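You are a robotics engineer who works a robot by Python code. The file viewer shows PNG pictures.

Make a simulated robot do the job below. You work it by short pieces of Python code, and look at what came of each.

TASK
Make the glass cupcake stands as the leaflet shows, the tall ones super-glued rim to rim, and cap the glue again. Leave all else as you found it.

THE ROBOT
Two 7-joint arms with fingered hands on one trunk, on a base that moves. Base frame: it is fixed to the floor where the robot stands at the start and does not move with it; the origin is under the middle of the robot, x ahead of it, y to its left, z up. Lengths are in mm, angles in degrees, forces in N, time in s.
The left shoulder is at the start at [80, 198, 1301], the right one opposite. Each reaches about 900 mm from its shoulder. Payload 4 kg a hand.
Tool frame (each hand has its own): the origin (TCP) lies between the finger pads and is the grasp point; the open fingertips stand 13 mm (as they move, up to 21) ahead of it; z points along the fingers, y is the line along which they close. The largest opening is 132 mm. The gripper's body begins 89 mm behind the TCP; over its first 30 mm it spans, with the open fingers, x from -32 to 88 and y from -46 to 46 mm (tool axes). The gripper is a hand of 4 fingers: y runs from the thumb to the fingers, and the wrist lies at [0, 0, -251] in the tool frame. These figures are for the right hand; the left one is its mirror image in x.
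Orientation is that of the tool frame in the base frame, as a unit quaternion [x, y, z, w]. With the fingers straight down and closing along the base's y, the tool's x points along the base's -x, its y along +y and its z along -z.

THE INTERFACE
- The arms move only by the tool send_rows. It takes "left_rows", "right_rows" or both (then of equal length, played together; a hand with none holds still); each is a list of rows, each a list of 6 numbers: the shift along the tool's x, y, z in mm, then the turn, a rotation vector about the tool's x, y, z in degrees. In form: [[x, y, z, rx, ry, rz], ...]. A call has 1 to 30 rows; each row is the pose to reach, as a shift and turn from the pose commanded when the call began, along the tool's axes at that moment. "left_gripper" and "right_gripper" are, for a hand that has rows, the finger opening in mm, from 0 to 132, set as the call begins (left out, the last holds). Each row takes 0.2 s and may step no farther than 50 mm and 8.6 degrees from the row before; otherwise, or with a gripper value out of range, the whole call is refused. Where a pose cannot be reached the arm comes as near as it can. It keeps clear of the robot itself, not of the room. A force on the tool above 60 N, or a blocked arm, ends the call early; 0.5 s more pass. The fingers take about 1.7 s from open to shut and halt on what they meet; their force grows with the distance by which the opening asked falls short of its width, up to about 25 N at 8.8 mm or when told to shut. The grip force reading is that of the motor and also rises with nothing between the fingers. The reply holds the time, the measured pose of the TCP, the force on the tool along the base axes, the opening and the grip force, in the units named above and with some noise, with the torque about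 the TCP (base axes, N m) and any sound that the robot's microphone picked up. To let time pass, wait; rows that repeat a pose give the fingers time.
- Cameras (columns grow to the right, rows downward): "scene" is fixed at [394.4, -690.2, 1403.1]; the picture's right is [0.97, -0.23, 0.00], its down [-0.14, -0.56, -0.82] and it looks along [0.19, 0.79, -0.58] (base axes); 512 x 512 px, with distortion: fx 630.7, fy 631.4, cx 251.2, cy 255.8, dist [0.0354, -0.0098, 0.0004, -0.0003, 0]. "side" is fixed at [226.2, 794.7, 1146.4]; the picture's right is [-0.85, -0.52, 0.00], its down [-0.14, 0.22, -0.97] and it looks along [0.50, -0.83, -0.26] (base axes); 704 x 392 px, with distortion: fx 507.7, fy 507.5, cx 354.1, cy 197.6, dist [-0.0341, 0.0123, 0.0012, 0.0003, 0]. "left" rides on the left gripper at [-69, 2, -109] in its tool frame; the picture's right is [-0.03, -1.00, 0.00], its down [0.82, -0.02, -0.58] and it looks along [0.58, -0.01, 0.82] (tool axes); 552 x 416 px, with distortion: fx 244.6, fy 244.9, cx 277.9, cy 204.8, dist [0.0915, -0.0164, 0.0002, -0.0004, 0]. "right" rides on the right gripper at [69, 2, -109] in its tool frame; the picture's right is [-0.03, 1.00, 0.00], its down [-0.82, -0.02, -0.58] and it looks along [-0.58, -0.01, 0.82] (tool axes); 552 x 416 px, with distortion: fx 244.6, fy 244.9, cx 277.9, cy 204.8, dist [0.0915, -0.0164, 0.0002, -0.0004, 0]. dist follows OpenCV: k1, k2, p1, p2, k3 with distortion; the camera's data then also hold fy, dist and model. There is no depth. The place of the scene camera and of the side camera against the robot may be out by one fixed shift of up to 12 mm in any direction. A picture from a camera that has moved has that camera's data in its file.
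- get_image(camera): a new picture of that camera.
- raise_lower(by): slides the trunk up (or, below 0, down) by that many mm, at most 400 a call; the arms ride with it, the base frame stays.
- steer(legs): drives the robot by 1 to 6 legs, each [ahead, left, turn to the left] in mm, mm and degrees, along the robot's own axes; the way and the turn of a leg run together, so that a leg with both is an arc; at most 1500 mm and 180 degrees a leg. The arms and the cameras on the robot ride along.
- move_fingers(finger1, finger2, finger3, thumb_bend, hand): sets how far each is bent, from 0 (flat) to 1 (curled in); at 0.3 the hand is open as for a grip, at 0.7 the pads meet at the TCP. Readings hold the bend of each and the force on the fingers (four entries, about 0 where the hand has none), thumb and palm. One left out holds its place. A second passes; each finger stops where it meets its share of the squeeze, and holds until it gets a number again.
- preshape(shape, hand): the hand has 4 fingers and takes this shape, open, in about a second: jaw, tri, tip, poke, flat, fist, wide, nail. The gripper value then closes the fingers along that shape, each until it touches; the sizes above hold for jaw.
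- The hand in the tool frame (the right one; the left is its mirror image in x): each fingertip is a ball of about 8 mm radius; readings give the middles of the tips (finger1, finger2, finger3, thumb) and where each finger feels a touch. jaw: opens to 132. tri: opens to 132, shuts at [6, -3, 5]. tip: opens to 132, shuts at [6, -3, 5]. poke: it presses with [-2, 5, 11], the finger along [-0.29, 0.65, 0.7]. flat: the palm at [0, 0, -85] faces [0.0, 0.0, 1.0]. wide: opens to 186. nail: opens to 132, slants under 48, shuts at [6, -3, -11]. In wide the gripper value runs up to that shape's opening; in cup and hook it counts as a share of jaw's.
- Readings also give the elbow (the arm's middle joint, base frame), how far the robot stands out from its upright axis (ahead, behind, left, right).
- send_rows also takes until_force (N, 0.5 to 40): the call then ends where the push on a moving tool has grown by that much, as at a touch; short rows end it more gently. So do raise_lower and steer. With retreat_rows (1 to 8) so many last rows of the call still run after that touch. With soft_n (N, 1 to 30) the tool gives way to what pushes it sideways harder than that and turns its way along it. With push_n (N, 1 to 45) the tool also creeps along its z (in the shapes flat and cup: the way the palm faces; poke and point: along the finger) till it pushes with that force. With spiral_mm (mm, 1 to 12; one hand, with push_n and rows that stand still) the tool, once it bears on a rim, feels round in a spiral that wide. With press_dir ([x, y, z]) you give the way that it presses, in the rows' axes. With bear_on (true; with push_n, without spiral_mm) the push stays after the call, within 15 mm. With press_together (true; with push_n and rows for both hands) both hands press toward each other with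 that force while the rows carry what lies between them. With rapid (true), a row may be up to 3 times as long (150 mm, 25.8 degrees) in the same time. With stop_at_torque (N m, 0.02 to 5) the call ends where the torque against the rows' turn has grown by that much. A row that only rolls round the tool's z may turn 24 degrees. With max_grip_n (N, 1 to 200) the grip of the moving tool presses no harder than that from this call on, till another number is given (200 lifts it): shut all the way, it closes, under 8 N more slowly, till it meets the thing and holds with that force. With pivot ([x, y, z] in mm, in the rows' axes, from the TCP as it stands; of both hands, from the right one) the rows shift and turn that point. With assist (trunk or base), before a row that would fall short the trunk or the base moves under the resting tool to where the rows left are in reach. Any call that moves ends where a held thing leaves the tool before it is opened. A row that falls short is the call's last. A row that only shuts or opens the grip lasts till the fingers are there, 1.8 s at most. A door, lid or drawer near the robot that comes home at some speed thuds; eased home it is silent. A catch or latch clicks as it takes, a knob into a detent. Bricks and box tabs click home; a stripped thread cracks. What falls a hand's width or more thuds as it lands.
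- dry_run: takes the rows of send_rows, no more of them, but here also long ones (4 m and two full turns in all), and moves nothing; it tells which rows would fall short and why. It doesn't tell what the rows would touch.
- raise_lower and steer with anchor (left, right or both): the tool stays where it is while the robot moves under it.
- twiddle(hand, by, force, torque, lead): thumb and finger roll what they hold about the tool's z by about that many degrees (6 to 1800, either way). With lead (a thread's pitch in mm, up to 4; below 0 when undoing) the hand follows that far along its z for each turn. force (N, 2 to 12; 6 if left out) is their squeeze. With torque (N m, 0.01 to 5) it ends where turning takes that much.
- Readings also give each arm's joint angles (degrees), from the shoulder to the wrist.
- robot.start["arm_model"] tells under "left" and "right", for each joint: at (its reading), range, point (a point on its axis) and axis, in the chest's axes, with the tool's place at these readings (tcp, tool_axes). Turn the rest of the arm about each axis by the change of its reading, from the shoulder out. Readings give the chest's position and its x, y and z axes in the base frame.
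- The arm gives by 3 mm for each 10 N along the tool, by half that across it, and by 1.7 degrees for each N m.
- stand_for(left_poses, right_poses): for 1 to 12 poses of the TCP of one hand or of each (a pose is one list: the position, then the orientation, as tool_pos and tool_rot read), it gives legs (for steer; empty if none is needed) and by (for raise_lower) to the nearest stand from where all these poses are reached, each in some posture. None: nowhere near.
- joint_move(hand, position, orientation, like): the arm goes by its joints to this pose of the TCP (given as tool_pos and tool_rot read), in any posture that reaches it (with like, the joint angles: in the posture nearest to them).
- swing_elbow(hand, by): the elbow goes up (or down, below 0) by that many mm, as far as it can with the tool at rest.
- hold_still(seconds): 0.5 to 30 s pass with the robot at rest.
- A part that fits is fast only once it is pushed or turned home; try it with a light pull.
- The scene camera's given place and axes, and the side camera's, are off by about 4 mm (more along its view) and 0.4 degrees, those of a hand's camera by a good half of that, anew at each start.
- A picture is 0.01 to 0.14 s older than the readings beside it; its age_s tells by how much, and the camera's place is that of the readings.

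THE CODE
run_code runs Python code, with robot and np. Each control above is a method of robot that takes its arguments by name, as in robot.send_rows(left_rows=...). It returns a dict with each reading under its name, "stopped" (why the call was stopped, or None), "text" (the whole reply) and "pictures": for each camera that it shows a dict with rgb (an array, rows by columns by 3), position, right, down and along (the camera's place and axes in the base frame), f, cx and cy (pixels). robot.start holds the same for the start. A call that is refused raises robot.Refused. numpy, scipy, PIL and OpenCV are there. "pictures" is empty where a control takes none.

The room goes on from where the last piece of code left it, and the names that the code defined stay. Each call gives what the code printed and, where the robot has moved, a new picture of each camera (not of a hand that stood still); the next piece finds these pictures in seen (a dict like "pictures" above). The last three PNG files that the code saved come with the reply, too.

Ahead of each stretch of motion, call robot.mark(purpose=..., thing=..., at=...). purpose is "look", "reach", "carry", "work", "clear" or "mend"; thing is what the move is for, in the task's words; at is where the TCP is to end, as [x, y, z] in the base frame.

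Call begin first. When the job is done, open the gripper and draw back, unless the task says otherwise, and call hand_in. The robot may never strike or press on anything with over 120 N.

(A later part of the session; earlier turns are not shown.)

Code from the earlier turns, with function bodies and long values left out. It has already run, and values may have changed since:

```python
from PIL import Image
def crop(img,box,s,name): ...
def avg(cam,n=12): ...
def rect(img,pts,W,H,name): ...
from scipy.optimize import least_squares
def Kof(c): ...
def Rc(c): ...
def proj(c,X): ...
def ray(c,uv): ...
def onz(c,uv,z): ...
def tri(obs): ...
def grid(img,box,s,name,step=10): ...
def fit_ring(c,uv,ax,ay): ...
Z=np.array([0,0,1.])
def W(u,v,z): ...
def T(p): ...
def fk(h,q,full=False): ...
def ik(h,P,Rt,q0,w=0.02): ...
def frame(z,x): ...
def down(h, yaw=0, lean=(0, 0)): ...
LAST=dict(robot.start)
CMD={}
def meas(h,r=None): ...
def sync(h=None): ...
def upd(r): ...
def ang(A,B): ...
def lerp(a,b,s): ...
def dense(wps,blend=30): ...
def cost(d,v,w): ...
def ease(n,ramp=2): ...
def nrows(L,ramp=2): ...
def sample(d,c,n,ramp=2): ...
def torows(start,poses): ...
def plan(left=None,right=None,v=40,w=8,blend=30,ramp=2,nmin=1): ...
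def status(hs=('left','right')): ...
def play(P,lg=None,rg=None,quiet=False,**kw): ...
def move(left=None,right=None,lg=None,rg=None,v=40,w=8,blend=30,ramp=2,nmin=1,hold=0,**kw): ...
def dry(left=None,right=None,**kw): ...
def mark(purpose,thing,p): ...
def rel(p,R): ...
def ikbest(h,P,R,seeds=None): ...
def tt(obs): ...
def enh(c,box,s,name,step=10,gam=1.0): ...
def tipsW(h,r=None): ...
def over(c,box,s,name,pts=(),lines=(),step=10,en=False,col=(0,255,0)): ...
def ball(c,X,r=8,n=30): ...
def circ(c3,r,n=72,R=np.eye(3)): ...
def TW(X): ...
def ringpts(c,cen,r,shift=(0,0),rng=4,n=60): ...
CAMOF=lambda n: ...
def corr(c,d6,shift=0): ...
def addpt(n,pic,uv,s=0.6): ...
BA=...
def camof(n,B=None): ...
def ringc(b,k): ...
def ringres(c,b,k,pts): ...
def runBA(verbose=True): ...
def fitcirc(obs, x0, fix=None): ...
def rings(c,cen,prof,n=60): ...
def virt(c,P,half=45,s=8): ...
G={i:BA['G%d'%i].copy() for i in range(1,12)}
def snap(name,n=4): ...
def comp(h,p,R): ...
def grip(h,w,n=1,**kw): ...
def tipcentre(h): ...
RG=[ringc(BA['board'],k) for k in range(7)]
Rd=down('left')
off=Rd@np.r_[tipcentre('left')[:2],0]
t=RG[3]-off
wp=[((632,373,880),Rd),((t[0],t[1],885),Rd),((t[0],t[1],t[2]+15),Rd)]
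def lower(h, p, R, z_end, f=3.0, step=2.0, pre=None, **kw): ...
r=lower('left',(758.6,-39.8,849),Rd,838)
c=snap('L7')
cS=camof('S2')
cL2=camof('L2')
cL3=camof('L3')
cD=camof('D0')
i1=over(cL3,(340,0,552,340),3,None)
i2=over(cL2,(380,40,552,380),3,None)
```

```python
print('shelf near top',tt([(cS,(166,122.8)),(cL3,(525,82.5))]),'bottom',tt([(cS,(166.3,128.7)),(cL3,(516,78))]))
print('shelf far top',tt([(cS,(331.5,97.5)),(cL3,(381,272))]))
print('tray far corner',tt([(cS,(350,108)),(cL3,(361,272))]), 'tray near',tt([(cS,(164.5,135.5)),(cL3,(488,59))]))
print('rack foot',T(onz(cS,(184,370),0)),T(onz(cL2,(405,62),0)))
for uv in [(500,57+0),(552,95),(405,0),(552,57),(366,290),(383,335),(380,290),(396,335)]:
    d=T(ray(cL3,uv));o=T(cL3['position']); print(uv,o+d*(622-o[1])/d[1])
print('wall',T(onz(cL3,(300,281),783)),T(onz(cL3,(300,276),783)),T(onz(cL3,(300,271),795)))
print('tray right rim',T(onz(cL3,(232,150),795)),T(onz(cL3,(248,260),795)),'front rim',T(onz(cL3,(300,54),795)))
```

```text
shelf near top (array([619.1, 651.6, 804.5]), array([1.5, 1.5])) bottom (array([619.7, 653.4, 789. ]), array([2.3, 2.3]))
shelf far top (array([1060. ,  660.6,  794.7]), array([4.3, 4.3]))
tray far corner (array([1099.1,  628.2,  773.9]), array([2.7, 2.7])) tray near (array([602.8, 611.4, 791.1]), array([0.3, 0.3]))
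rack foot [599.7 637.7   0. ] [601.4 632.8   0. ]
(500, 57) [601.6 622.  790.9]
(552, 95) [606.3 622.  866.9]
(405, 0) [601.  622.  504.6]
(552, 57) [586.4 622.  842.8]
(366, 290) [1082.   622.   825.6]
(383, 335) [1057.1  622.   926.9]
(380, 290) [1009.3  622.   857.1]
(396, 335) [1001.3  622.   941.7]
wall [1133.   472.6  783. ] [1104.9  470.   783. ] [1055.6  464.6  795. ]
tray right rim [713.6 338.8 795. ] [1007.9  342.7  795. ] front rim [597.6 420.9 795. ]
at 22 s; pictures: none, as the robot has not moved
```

```python
OBJ={('g',i):dict(p=np.r_[G[i][:2],785.],prof=[(28.5,0,6),(25,6,30),(23,30,58)]) for i in range(2,12)}
OBJ[('g',1)]=dict(p=np.r_[760,-38.3,793.],prof=[(28.5,0,6),(25,6,30),(23,30,58)])
CUP=dict(W1=BA['cW1'][:2],C1=BA['cC1'][:2],C2=BA['cC2'][:2],C3=BA['cC3'][:2])
for n,uv in [('W2',(271,195.7)),('W3',(299,181.5)),('W4',(326.7,187.6))]: CUP[n]=T(onz(cD,uv,849))[:2]
print(CUP)
for n,p in CUP.items(): OBJ[('c',n)]=dict(p=np.r_[p,785.],prof=[(29,0,45),(18,45,65)])
OBJ[('glue',0)]=dict(p=np.r_[BA['glue'][:2],785.],prof=[(15,0,60),(8,60,96)])
def handsph(h,w):
    y=w/2+8; S=[]
    for sx in(-18,18):
        for sy in(-1,1):
            k=min(1,w/132); yk=38+ (66-38)*k; yd=y+(13*(1-k))
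            S+=[(sx,sy*y,5,8.5),(sx,sy*yd,-11,11),(sx,sy*(yd+yk)/2,-27,10),(sx,sy*yk,-43,12),(sx,sy*(yk+28)/2,-65,11),(sx*0.8,sy*24,-103,24),(sx*0.6,sy*20,-130,27)]
    s=1 if h=='right' else -1
    S+=[(s*71,0,-112,22),(s*55,0,-135,16),(-s*45,0,-142,24),(0,0,-170,45),(0,0,-205,45),(0,0,-251,66)]
    return np.array(S,float)
def boxd(X,lo,hi):
    d=np.maximum(np.array(lo)-X,X-np.array(hi)); return np.linalg.norm(np.maximum(d,0),axis=1)+np.minimum(d.max(1),0)
def clear(X,r,skip=()):
    o={}
    for k,ob in OBJ.items():
        if k in skip: continue
        rad=np.linalg.norm(X[:,:2]-ob['p'][:2],axis=1); z=X[:,2]-ob['p'][2]
        o[k]=min((boxd(np.c_[rad,z],(-R,a),(R,b))-r).min() for R,a,b in ob['prof'])
    o['wall']=(1098-X[:,0]-r).min()
    o['rack']=min((boxd(X,lo,hi)-r).min() for lo,hi in [((586,628,0),(622,670,1900)),((1045,628,0),(1090,670,1900)),((586,634,785),(1090,1200,808)),((586,634,995),(1090,1200,1050)),((586,634,1200),(1090,1200,1270))])
    e=np.array([0.5,0,0.866]); nrm=np.array([-0.866,0,0.5]); Y=X-[898,0,784]
    o['leaflet']=(boxd(np.c_[Y@e,Y[:,1],Y@nrm],(0,-97,-100),(300,323,0))-r).min()
    if 'table' not in skip: o['table']=min((boxd(X,lo,hi)-r).min() for lo,hi in [((588,-395,750),(1095,615,786)),((620,-89,750),(811,281,793)),((596,336,750),(1090,345,797)),((596,336,750),(604,615,797)),((596,-125,750),(1090,-112,797)),((596,-390,750),(606,-112,797))])
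    return o
def hclear(h,p,R,w,skip=(),n=3):
    S=handsph(h,w); o=clear(np.array(p)+S[:,:3]@R.T,S[:,3],skip)
    return sorted([(round(float(v),1),k) for k,v in o.items()],key=lambda x:x[0])[:n]
def pathclear(h,poses,w,skip=(),held=None,n=3):
    best={}
    for p,R in poses:
        S=handsph(h,w)
        if held is not None: S=np.vstack([S,held])
        for k,v in clear(np.array(p)+S[:,:3]@R.T,S[:,3],skip).items(): best[k]=min(best.get(k,1e9),v)
    return sorted([(round(float(v),1),k) for k,v in best.items()],key=lambda x:x[0])[:n]
for i in (6,7,8):
    for yaw in range(-90,91,15):
        print(i,yaw,hclear('left',(*G[i][:2],833),down('left',yaw),56,skip=[('g',i),'table']))
```

```text
{'W1': array([ 639.3, -333.2]), 'C1': array([ 643.8, -235.1]), 'C2': array([ 824.2, -214.9]), 'C3': array([ 788.1, -330.9]), 'W2': array([ 965.5, -192.9]), 'W3': array([ 977.7, -341.5]), 'W4': array([ 883.2, -312.6])}
6 -90 [(8.2, ('g', 7)), (29.6, ('g', 5)), (36.6, ('g', 4))]
6 -75 [(7.8, ('g', 7)), (30.5, ('g', 4)), (39.6, ('g', 5))]
6 -60 [(13.6, ('g', 7)), (29.1, ('g', 5)), (29.4, ('g', 4))]
6 -45 [(8.2, ('g', 7)), (17.0, ('g', 5)), (33.7, ('g', 4))]
6 -30 [(6.4, ('g', 5)), (7.8, ('g', 7)), (30.5, ('g', 4))]
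6 -15 [(-0.4, ('g', 5)), (13.7, ('g', 7)), (29.4, ('g', 4))]
6 0 [(-0.2, ('g', 5)), (23.6, ('g', 7)), (32.0, ('g', 8))]
6 15 [(6.3, ('g', 5)), (35.5, ('g', 7)), (35.7, ('g', 8))]
6 30 [(-0.4, ('g', 5)), (33.6, ('g', 8)), (46.2, ('g', 7))]
6 45 [(-0.2, ('g', 5)), (32.0, ('g', 8)), (37.1, ('g', 7))]
6 60 [(6.7, ('g', 5)), (25.1, ('g', 7)), (35.7, ('g', 8))]
6 75 [(14.8, ('g', 7)), (17.5, ('g', 5)), (43.8, ('g', 8))]
6 90 [(8.2, ('g', 7)), (29.6, ('g', 5)), (36.6, ('g', 4))]
7 -90 [(8.2, ('g', 6)), (20.1, ('g', 5)), (29.2, 'rack')]
7 -75 [(7.8, ('g', 6)), (21.5, ('g', 5)), (30.7, 'rack')]
7 -60 [(13.6, ('g', 6)), (28.1, ('g', 5)), (31.3, 'rack')]
7 -45 [(8.2, ('g', 6)), (31.3, 'rack'), (38.3, ('g', 5))]
7 -30 [(7.8, ('g', 6)), (31.3, 'rack'), (50.1, ('g', 5))]
7 -15 [(13.7, ('g', 6)), (31.3, 'rack'), (55.9, ('g', 5))]
7 0 [(23.6, ('g', 6)), (31.3, 'rack'), (44.7, ('g', 5))]
7 15 [(31.3, 'rack'), (33.4, ('g', 5)), (35.5, ('g', 6))]
7 30 [(24.6, ('g', 5)), (31.3, 'rack'), (46.2, ('g', 6))]
7 45 [(20.1, ('g', 5)), (31.3, 'rack'), (37.1, ('g', 6))]
7 60 [(21.5, ('g', 5)), (25.1, ('g', 6)), (31.3, 'rack')]
7 75 [(14.8, ('g', 6)), (24.6, ('g', 5)), (27.8, 'rack')]
7 90 [(8.2, ('g', 6)), (20.1, ('g', 5)), (26.4, 'rack')]
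8 -90 [(33.9, ('g', 9)), (34.4, ('g', 4)), (47.3, 'leaflet')]
8 -75 [(33.5, ('g', 4)), (38.7, ('g', 9)), (56.6, 'leaflet')]
8 -60 [(34.2, ('g', 9)), (37.9, ('g', 4)), (61.8, ('g', 6))]
8 -45 [(33.9, ('g', 9)), (46.4, ('g', 4)), (50.1, ('g', 6))]
8 -30 [(38.7, ('g', 9)), (40.1, ('g', 6)), (57.5, ('g', 4))]
8 -15 [(33.6, ('g', 6)), (47.6, ('g', 9)), (51.4, 'leaflet')]
8 0 [(32.0, ('g', 6)), (46.0, 'leaflet'), (58.8, ('g', 9))]
8 15 [(35.7, ('g', 6)), (41.7, 'leaflet'), (49.9, ('g', 4))]
8 30 [(33.6, ('g', 6)), (40.4, ('g', 4)), (41.9, 'leaflet')]
8 45 [(32.0, ('g', 6)), (34.4, ('g', 4)), (46.5, 'leaflet')]
8 60 [(33.5, ('g', 4)), (35.7, ('g', 6)), (39.6, ('g', 9))]
8 75 [(34.2, ('g', 9)), (37.9, ('g', 4)), (41.9, 'leaflet')]
8 90 [(33.9, ('g', 9)), (34.4, ('g', 4)), (47.3, 'leaflet')]
at 22 s; pictures: none, as the robot has not moved
```

```python
def go(h,wps,wcheck=None,skip=(),held=None,minclear=4,pre=0,post=0,v=40,w=8,blend=30,ramp=2,g=None,check=True,**kw):
    P=plan(**{h:wps},v=v,w=w,blend=blend,ramp=ramp)
    P[h]=[CMD[h]]*pre+P[h]+[P[h][-1]]*post
    cl=pathclear(h,P[h],wcheck if wcheck is not None else (g if g is not None else LAST[h+'_width']),skip,held)
    n=len(P[h]); idx=np.unique(np.linspace(0,n-1,min(n,30)).round().astype(int))
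    d=robot.dry_run(**{h+'_rows':torows(CMD[h],[P[h][i] for i in idx])})['text'].split('\n')[0]
    print(n,'rows; clearance',cl,'|',d)
    if check and (cl[0][0]<minclear or 'every row' not in d): raise RuntimeError('not sent')
    return play(P,**({'lg':g} if h=='left' else {'rg':g}),**kw)
def showglass(c,g,name,z0=785,half=110,s=5,extra=()):
    cen=proj(c,W(g[0],g[1],z0+35))[0].astype(int); H,Wd=c['rgb'].shape[:2]
    box=(max(0,cen[0]-half),max(0,cen[1]-half),min(Wd,cen[0]+half),min(H,cen[1]+half))
    return over(c,box,s,name,lines=rings(c,g,[(28,z0+1),(22.7,z0+55.5)],90)+list(extra),en=True)
p0=CMD['left'][0]; g=G[7]; R7=down('left',5)
mark('clear','pink glass',(p0[0],p0[1],905))
grip('left',56)
mark('reach','teal glass',(g[0],g[1],833))
go('left',[((p0[0],p0[1],912),Rd),((g[0],g[1],915),R7),((g[0],g[1],875),R7)],skip=[('g',1)],v=45)
c=snap('L8'); showglass(c,g,'a.png')
s=snap('S8',6); d=snap('D8',6)
i1=over(s,(325,225,400,300),8,None,lines=rings(s,RG[3],[(28,794),(22.7,848.5)],40),en=True); i2=over(d,(280,200,355,275),8,None,lines=rings(d,RG[3],[(28,794),(22.7,848.5)],40),en=True)
Image.fromarray(np.hstack([i1,i2])).save('b.png')
```

```text
t 23.2 stopped: None []
  left pos [757.7 -39.2 846.7] err [-0.3  0.4  0.1] rot err 0.23 F [0.8 0.3 0.2] w 56.8 gf 0.0 ff [0.0, 0.0, 0.0, 0.0, 0.0, 0.0] 
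     q [-52.6, 42.3, -6.6, 54.6, 144.1, 109.8, 107.1] elbow [ 568.5  201.6 1134.3]
   tips [[-18.5, 36.9, 4.8], [17.6, 36.2, 4.9], [18.0, -36.1, 5.7], [-17.7, -36.1, 5.8]]
18 rows; clearance [(23.7, ('g', 7)), (38.4, ('g', 6)), (42.1, 'rack')] | every row is in reach
t 27.9 stopped: None []
  left pos [894.  542.  871.4] err [ 1.5 -0.8 -3.6] rot err 0.24 F [-0.5  0.6 -0.1] w 56.4 gf 0.0 ff [0.0, 0.1, 0.0, 0.0, 0.1, 0.0] 
     q [17.3, 23.8, 9.0, 69.1, 134.8, 127.2, 32.0] elbow [ 601.   449.4 1100.6]
at 28 s; pictures: scene, left, side, a.png, b.png
```

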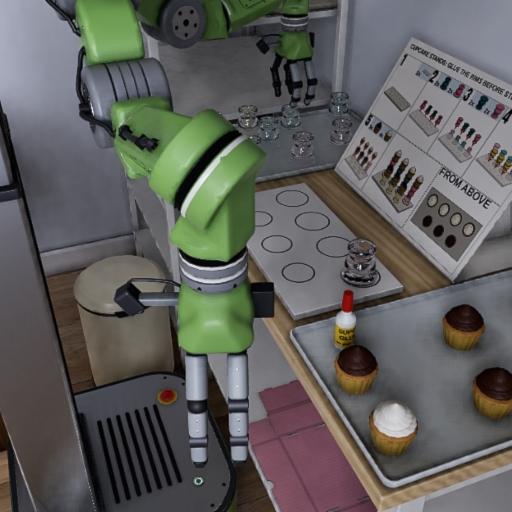

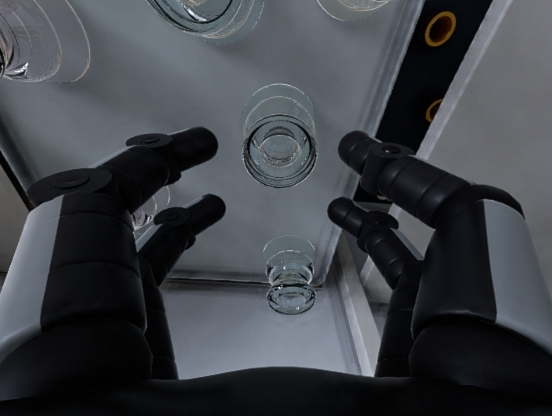

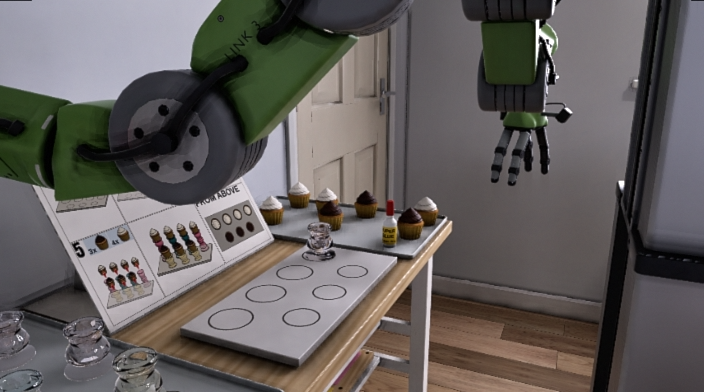

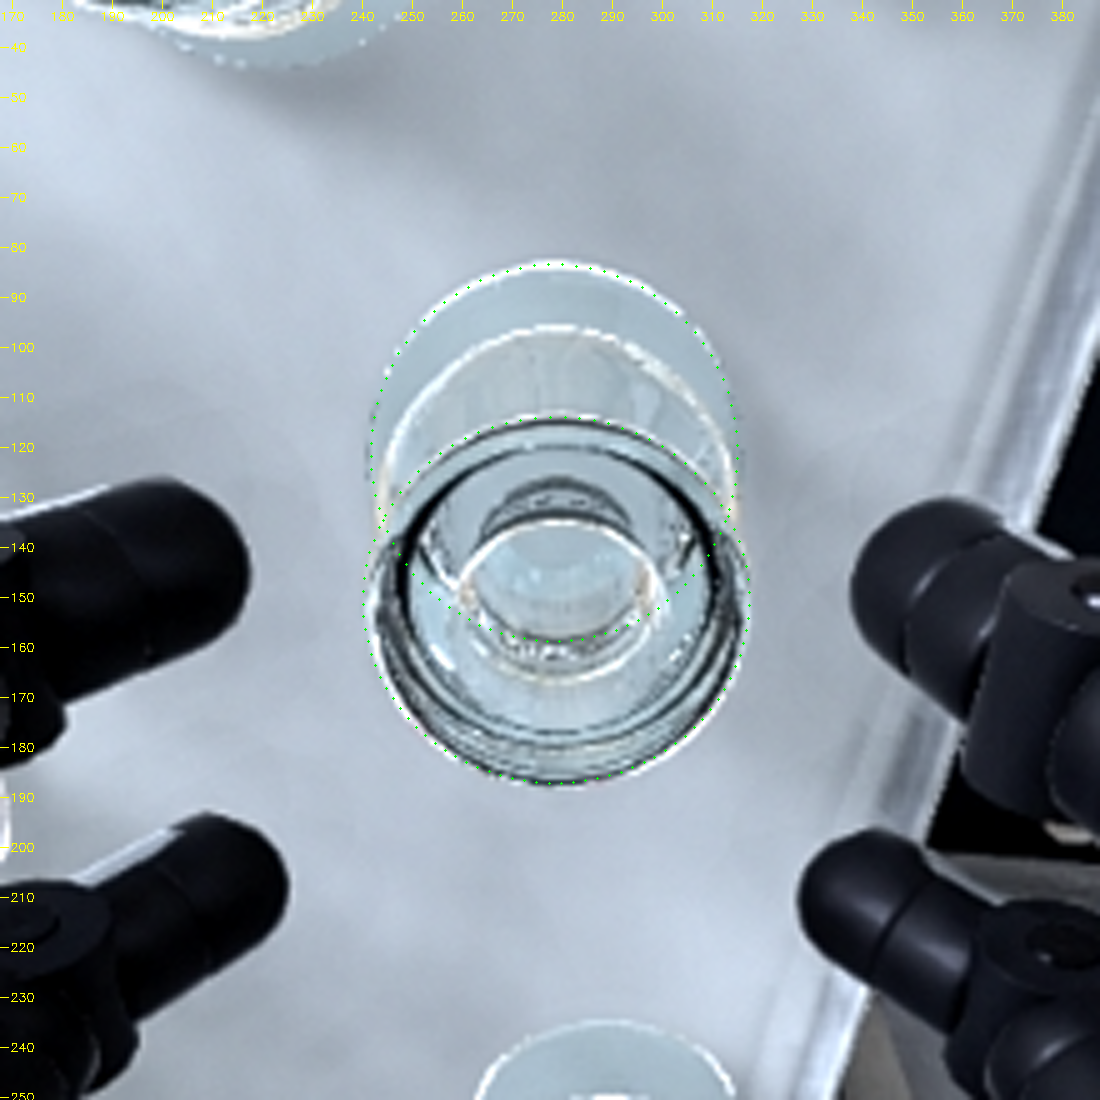

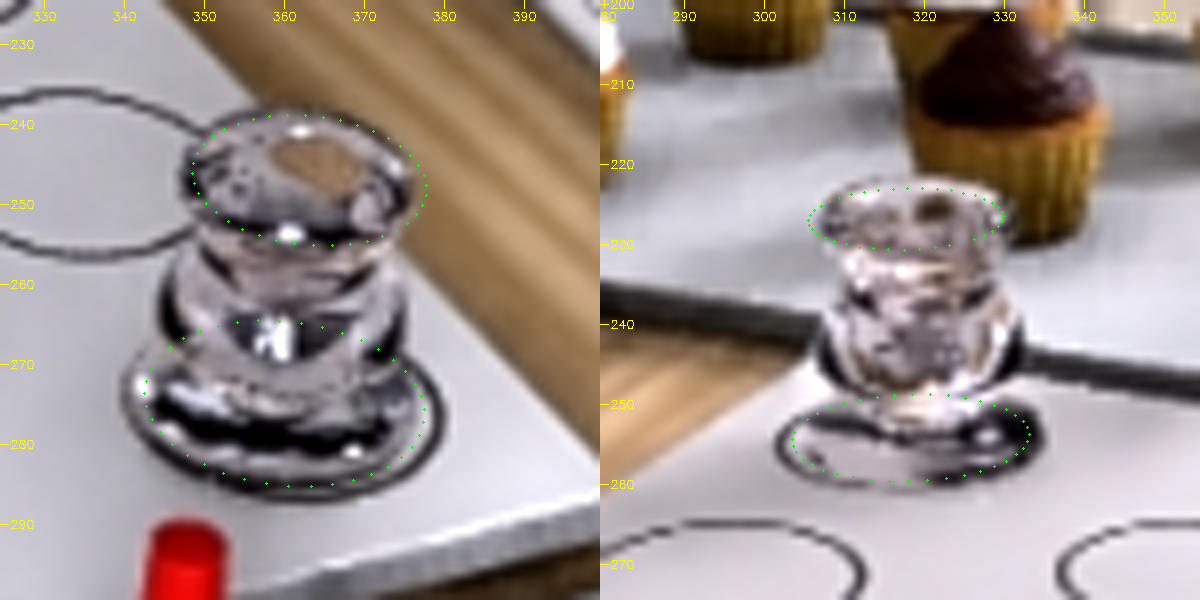

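```python
go('left',[comp('left',(g[0]+0.3,g[1],835.5),R7)],skip=[('g',7)],v=20,quiet=True)
grip('left',8,max_grip_n=18); print(LAST['left_touch'] if 'left_touch' in LAST else '')
zg=meas('left')[0][2]; tc=tipcentre('left'); print(tc,zg)
HELD=np.array([[0,0,45,14],[20,0,44,9],[-20,0,44,9],[0,20,44,9],[0,-20,44,9],[14,14,44,9],[-14,14,44,9],[14,-14,44,9],[-14,-14,44,9],[0,0,28,25]],float)
del OBJ[('g',7)]
t=RG[2]-Rd@np.r_[tc[:2],0]-[1,0,0]; t[2]=zg+9.5
mark('carry','teal glass',t)
go('left',[((g[0],g[1],925),R7),((t[0],t[1]+20,925),Rd),((t[0],t[1],t[2]+14),Rd)],held=HELD,v=40,skip=['table'],minclear=2)
print(LAST['left_fingertips'],tipcentre('left'))
c=snap('L9'); over(c,(200,70,350,240),6,'a.png',lines=[proj(c,TW(circ(RG[k],31))) for k in (2,3)],en=True)
```

```text
4 rows; clearance [(27.1, ('g', 6)), (32.9, 'rack'), (39.6, 'table')] | every row is in reach
t 30.6 stopped: None []
  left pos [893.  542.9 836.3] err [ 1.8 -0.7 -2.8] rot err 0.33 F [ 0.5 -1.1 -0.5] w 23.1 gf 12.7 ff [11.7, 12.5, 10.5, 0.0, 11.7, 0.0] 
     q [17.5, 25.3, 4.9, 65.5, 140.3, 118.0, 37.3] elbow [ 603.   450.2 1096. ]
   tips [[-18.2, 16.8, 4.0], [17.5, 16.6, 3.7], [17.9, -17.4, 3.7], [-18.7, -15.8, 3.3]]
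[[-14.3, 15.6, 8.3], [14.8, 14.9, 4.4], [13.2, -15.4, 7.9], [-15.2, -13.7, -0.9]]
[-0.1 -0.2 24.6] 836.3
18 rows; clearance [(23.0, ('g', 8)), (32.0, ('g', 6)), (32.9, ('g', 1))] | every row is in reach
t 35.2 stopped: None []
  left pos [759.9  52.9 857.3] err [-0.1  1.4 -2.5] rot err 0.23 F [-0.1 -0.7 -1.2] w 21.4 gf 17.9 ff [19.6, 20.8, 17.6, 0.0, 18.6, 0.1] 
     q [-45.2, 24.0, 0.7, 77.4, 134.9, 127.3, 89.6] elbow [ 542.2  271.  1082.1]
[[-17.6, 15.3, 4.1], [17.4, 15.5, 4.2], [17.4, -15.5, 3.6], [-21.0, -14.5, 3.2]] [-0.8 -0.8 23.9]
at 35 s; pictures: scene, left, side, a.png
```

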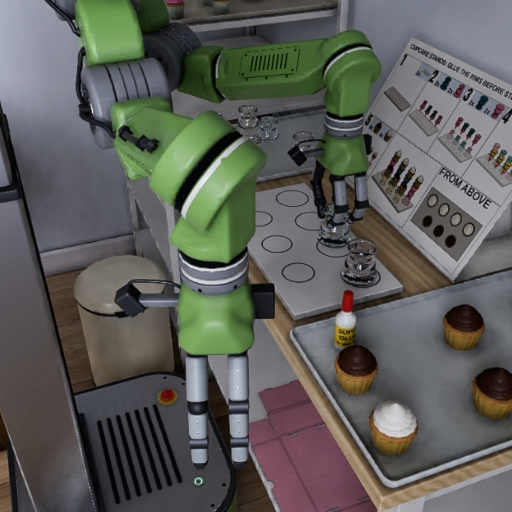

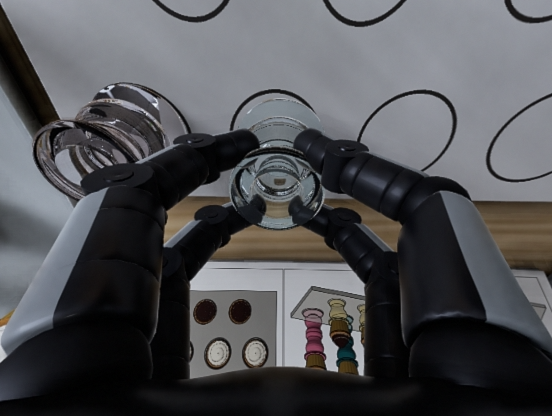

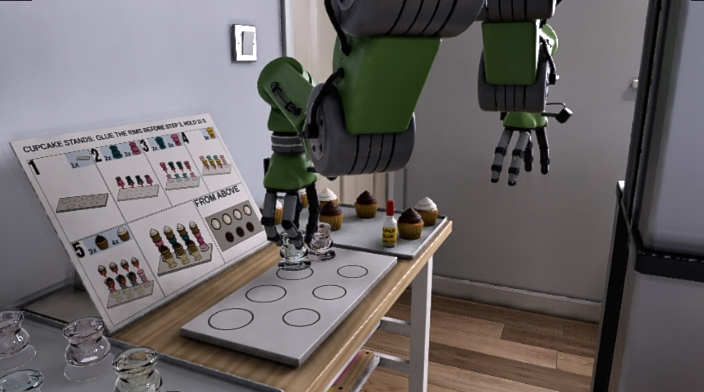

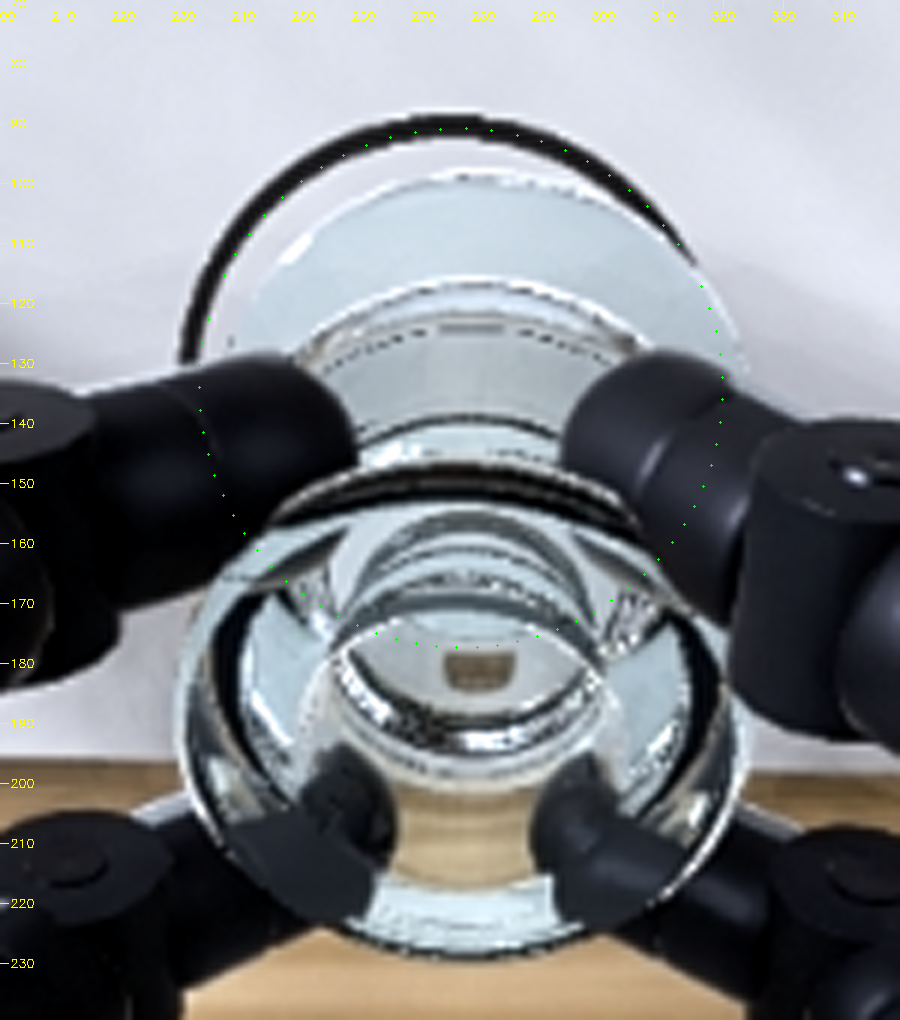

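```python
r=lower('left',(759.6,49.8,849.5),Rd,840,f=2.5)
assert r['stopped'] and 'force' in r['stopped']
p0=CMD['left'][0]
mark('clear','teal glass',(p0[0],p0[1],905))
grip('left',56)
OBJ[('g',7)]=dict(p=np.r_[RG[2][:2],793.],prof=OBJ[('g',1)]['prof'])
g=G[6]; R6=down('left',-65)
mark('reach','teal glass',(g[0],g[1],836))
go('left',[((p0[0],p0[1],912),Rd),((g[0],g[1],915),R6),((g[0],g[1],875),R6)],skip=[('g',7)],v=45)
c=snap('L10'); showglass(c,g,'a.png')
s=snap('S10',6); d=snap('D10',6)
def showring(k,s,d,name,prof=[(28,794),(22.7,848.5)],cen=None,hz=825,half=40):
    ims=[]; cen=RG[k] if cen is None else cen
    for c in (s,d):
        q=proj(c,W(cen[0],cen[1],hz))[0].astype(int)
        ims.append(over(c,(q[0]-half,q[1]-half,q[0]+half,q[1]+half),640//(2*half),None,lines=rings(c,cen,prof,40),en=True))
    Image.fromarray(np.hstack(ims)).save(name)
showring(2,s,d,'b.png')
```

```text
t 37.2 stopped: stopped in row 7 (left hand): the force on the tool changed by as much as was asked; the commanded pose now lies on the row's line, as far along as the tool got []
  left pos [759.8  48.7 846.7] err [0. 0. 0.] rot err 0.00 F [ 0.3  0.1 -1.6] w 21.4 gf 18.1 ff [19.7, 21.1, 17.8, 0.0, 18.6, 0.0] 
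     q [-45.9, 25.2, -0.7, 74.9, 136.8, 123.5, 92.5] elbow [ 542.9  268.2 1081.2]
t 38.4 stopped: None []
  left pos [759.7  49.2 846.6] err [-0.   0.4 -0.1] rot err 0.11 F [ 0.3  0.6 -0.2] w 56.2 gf 0.2 ff [0.0, 0.0, 0.0, 0.1, 0.0, 0.0] 
     q [-45.8, 25.2, -0.7, 74.9, 136.8, 123.5, 92.4] elbow [ 542.9  268.2 1081.2]
   tips [[-18.2, 36.6, 5.4], [18.2, 36.2, 4.6], [17.7, -36.0, 5.0], [-18.0, -35.6, 4.8]]
14 rows; clearance [(21.2, ('g', 1)), (23.6, ('g', 6)), (40.8, ('g', 5))] | every row is in reach
t 42.2 stopped: None []
  left pos [818.2 497.3 872.2] err [ 1.4 -0.2 -2.8] rot err 0.31 F [-0.2 -0.1  0.1] w 56.2 gf 0.0 ff [0.1, 0.0, 0.0, 0.0, 0.1, 0.0] 
     q [14.6, -0.8, 28.8, 78.3, 129.4, 135.5, -40.9] elbow [ 524.9  418.2 1074.7]
at 42 s; pictures: scene, left, side, a.png, b.png
```

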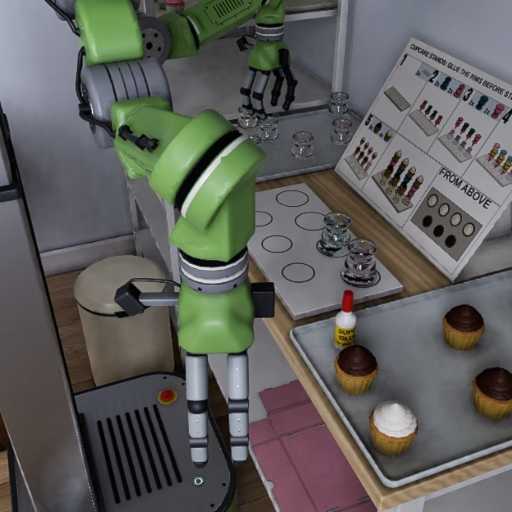

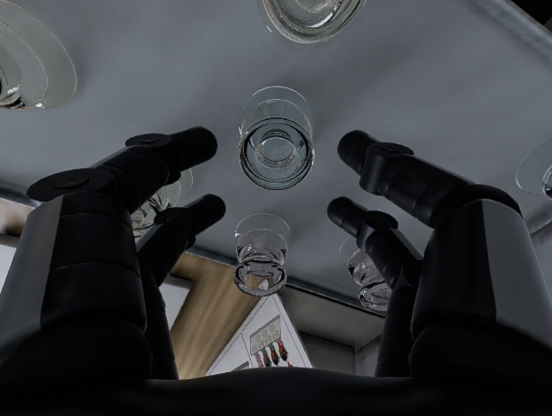

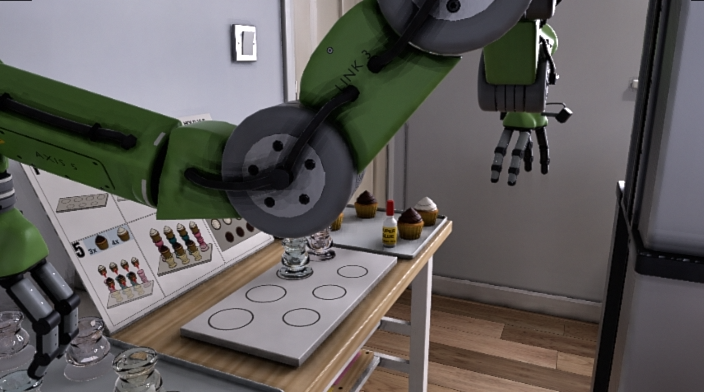

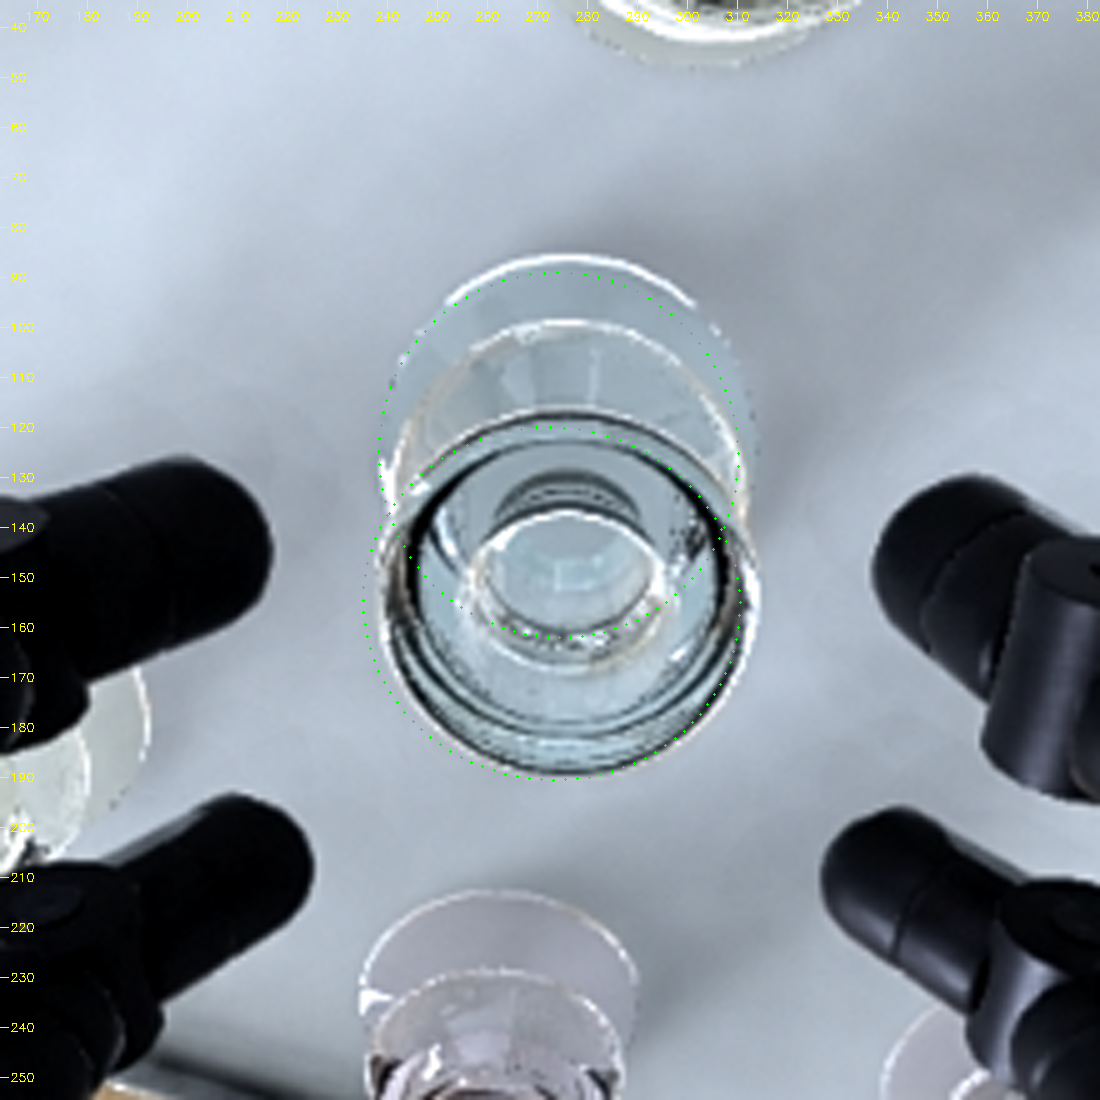

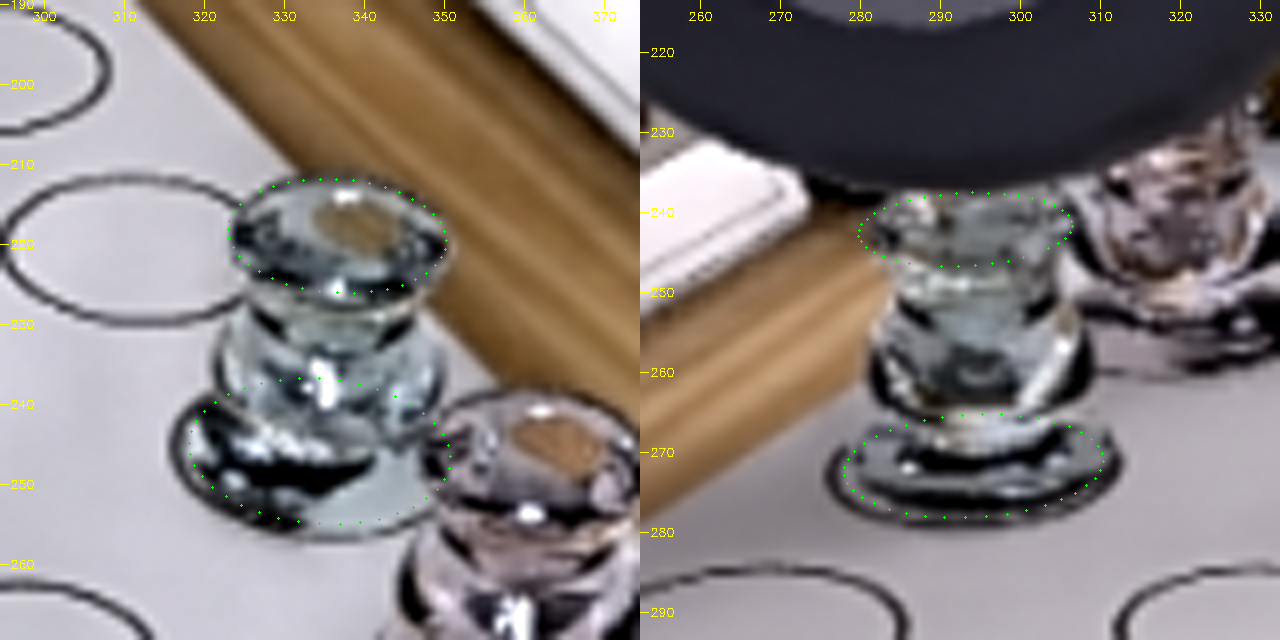

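```python
def shifted(c,g,du,dv,z=840):
    uv=proj(c,W(g[0],g[1],z))[0]+[du,dv]; return T(onz(c,uv,z))
g=shifted(c,G[6],2,-2.2); print(g)
go('left',[comp('left',(g[0],g[1],835.5),R6)],skip=[('g',6)],v=20,quiet=True)
grip('left',8,max_grip_n=13); print(LAST['left_touch'])
zg=meas('left')[0][2]; tc=tipcentre('left'); print(tc,zg)
del OBJ[('g',6)]
t=RG[1]-Rd@np.r_[tc[:2],0]-[1,1,0]; t[2]=zg+10
mark('carry','teal glass',t)
go('left',[((g[0],g[1],925),R6),((t[0],t[1]+20,925),Rd),comp('left',(t[0],t[1],t[2]+8),Rd)],held=HELD,v=40,skip=['table'],minclear=2)
print(LAST['left_fingertips'],tipcentre('left'))
c=snap('L11'); over(c,(200,70,350,240),6,'a.png',lines=[proj(c,TW(circ(RG[k],31))) for k in (1,)],en=True)
```

```text
[817.3 499.2 840. ]
4 rows; clearance [(30.4, ('g', 4)), (30.7, ('g', 5)), (38.6, 'table')] | every row is in reach
t 44.9 stopped: None []
  left pos [817.6 498.4 836.8] err [ 1.7 -1.  -1.5] rot err 0.61 F [0.4 0.1 0.6] w 23.1 gf 13.1 ff [10.4, 10.9, 10.6, 0.0, 9.4, 0.0] 
     q [14.9, 0.8, 23.1, 77.0, 135.5, 126.2, -34.9] elbow [ 519.5  418.3 1064.2]
   tips [[-18.0, 15.9, 4.5], [17.8, 17.6, 4.3], [18.8, -17.4, 4.2], [-19.0, -14.7, 3.1]]
[[-14.1, 13.3, 8.3], [15.4, 14.1, 1.9], [14.6, -13.6, 9.5], [-16.0, -13.1, -4.7]]
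[ 0.9 -0.2 24.7] 836.8
15 rows; clearance [(24.1, ('g', 5)), (30.3, ('g', 7)), (31.2, ('g', 8))] | every row is in reach
t 49.0 stopped: None []
  left pos [756.1 142.8 856.3] err [-0.8  1.4  0. ] rot err 0.57 F [-0.8  0.  -1.4] w 22.7 gf 12.8 ff [10.2, 11.6, 11.3, 0.1, 7.8, 0.1] 
     q [-37.1, 12.0, 3.9, 89.8, 129.7, 134.9, 76.7] elbow [ 516.7  323.5 1060.1]
[[-18.0, 15.9, 4.5], [17.8, 17.6, 4.3], [18.8, -17.4, 4.2], [-19.0, -14.2, 3.1]] [ 1.  -0.1 24.6]
at 49 s; pictures: scene, left, side, a.png
```

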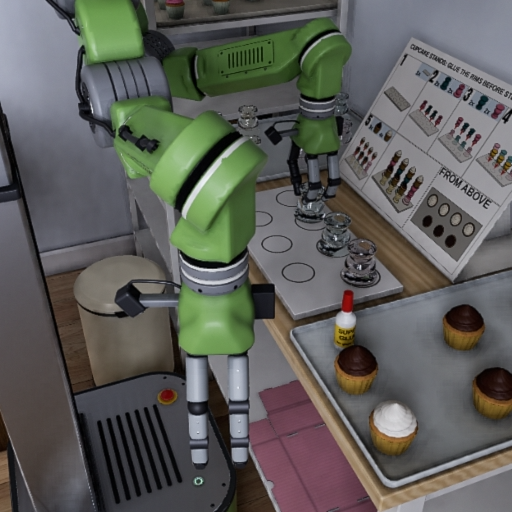

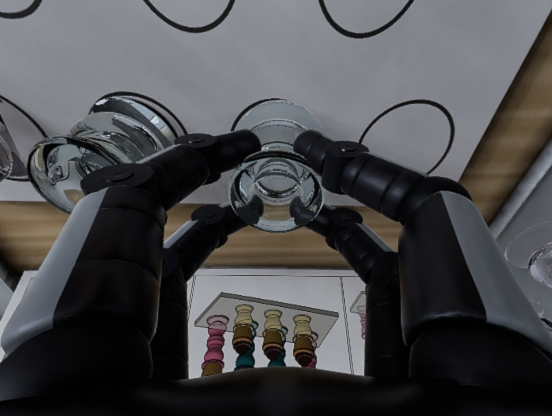

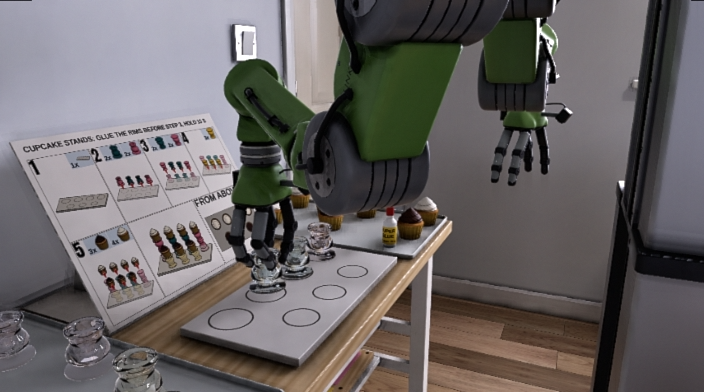

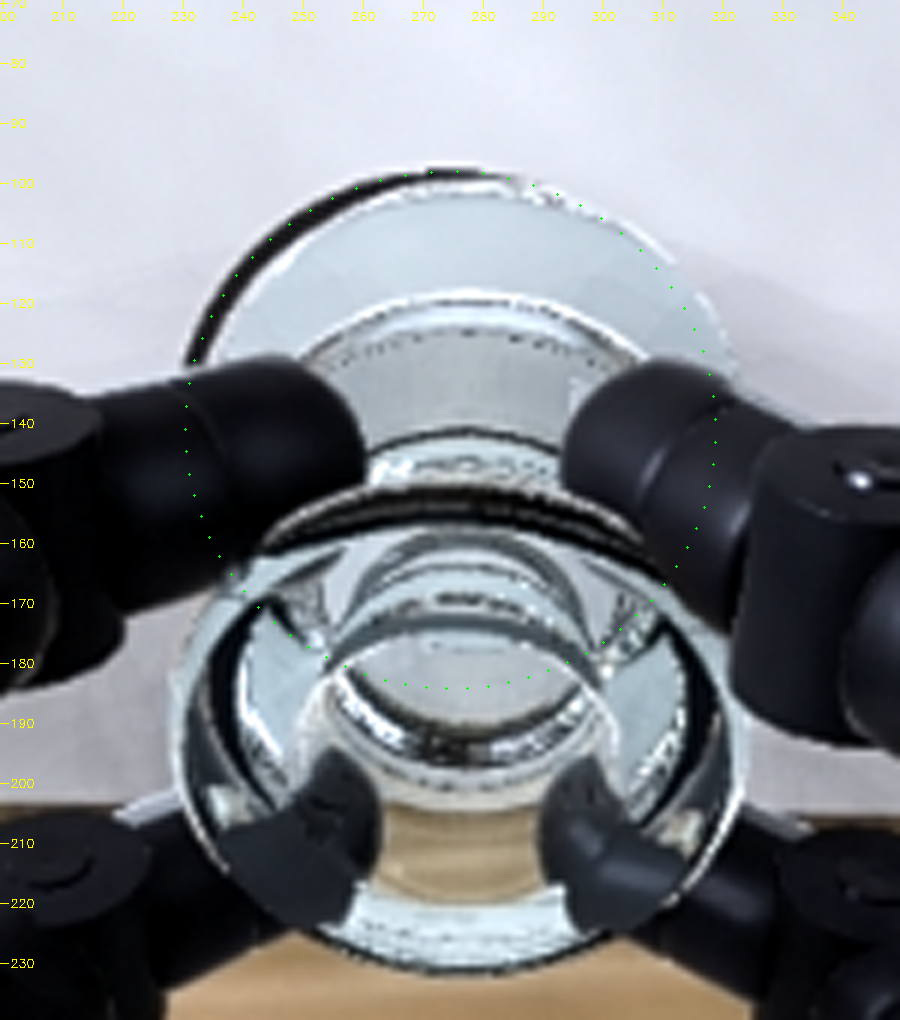

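```python
r=lower('left',(759.2,140.8,850),Rd,841,f=2.5)
assert r['stopped'] and 'force' in r['stopped']
p0=CMD['left'][0]
mark('clear','teal glass',(p0[0],p0[1],905))
grip('left',56)
OBJ[('g',6)]=dict(p=np.r_[RG[1][:2],793.],prof=OBJ[('g',1)]['prof'])
g=G[8]; R8=down('left',-10)
mark('reach','pink glass',(g[0],g[1],836))
go('left',[((p0[0],p0[1],908),Rd),((g[0],g[1],908),R8),((g[0],g[1],875),R8)],skip=[('g',6)],v=45)
c=snap('L12'); showglass(c,g,'a.png')
s=snap('S12',6); d=snap('D12',6)
showring(1,s,d,'b.png')
```

```text
t 50.8 stopped: stopped in row 7 (left hand): the force on the tool changed by as much as was asked; the commanded pose now lies on the row's line, as far along as the tool got []
  left pos [759.2 139.5 844.2] err [0. 0. 0.] rot err 0.00 F [-0.2 -0.5  0. ] w 23.1 gf 12.8 ff [13.6, 12.3, 12.0, 0.0, 9.2, 0.1] 
     q [-37.2, 12.5, 2.5, 88.8, 132.7, 130.2, 79.4] elbow [ 513.   323.3 1059. ]
t 52.3 stopped: None []
  left pos [759.3 139.1 844.2] err [ 0.2 -0.3  0. ] rot err 0.00 F [ 0.2  0.3 -0.6] w 56.8 gf 0.0 ff [0.0, 0.1, 0.1, 0.0, 0.1, 0.1] 
     q [-37.2, 12.6, 2.5, 88.6, 132.6, 130.1, 79.5] elbow [ 513.   323.3 1059. ]
   tips [[-17.3, 35.1, 5.3], [18.1, 35.8, 4.9], [18.3, -36.1, 5.2], [-17.8, -35.9, 4.8]]
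10 rows; clearance [(19.2, ('g', 7)), (23.7, ('g', 8)), (52.0, 'table')] | every row is in reach
t 55.3 stopped: None []
  left pos [854.8 390.1 873.9] err [ 0.3 -0.9 -1.1] rot err 0.36 F [ 0.2  0.2 -0.1] w 56.5 gf 0.1 ff [0.1, 0.1, 0.0, 0.1, 0.1, 0.0] 
     q [-0.4, 11.0, 11.6, 84.8, 128.5, 137.0, 28.7] elbow [ 552.3  391.3 1071.8]
at 55 s; pictures: scene, left, side, a.png, b.png
```

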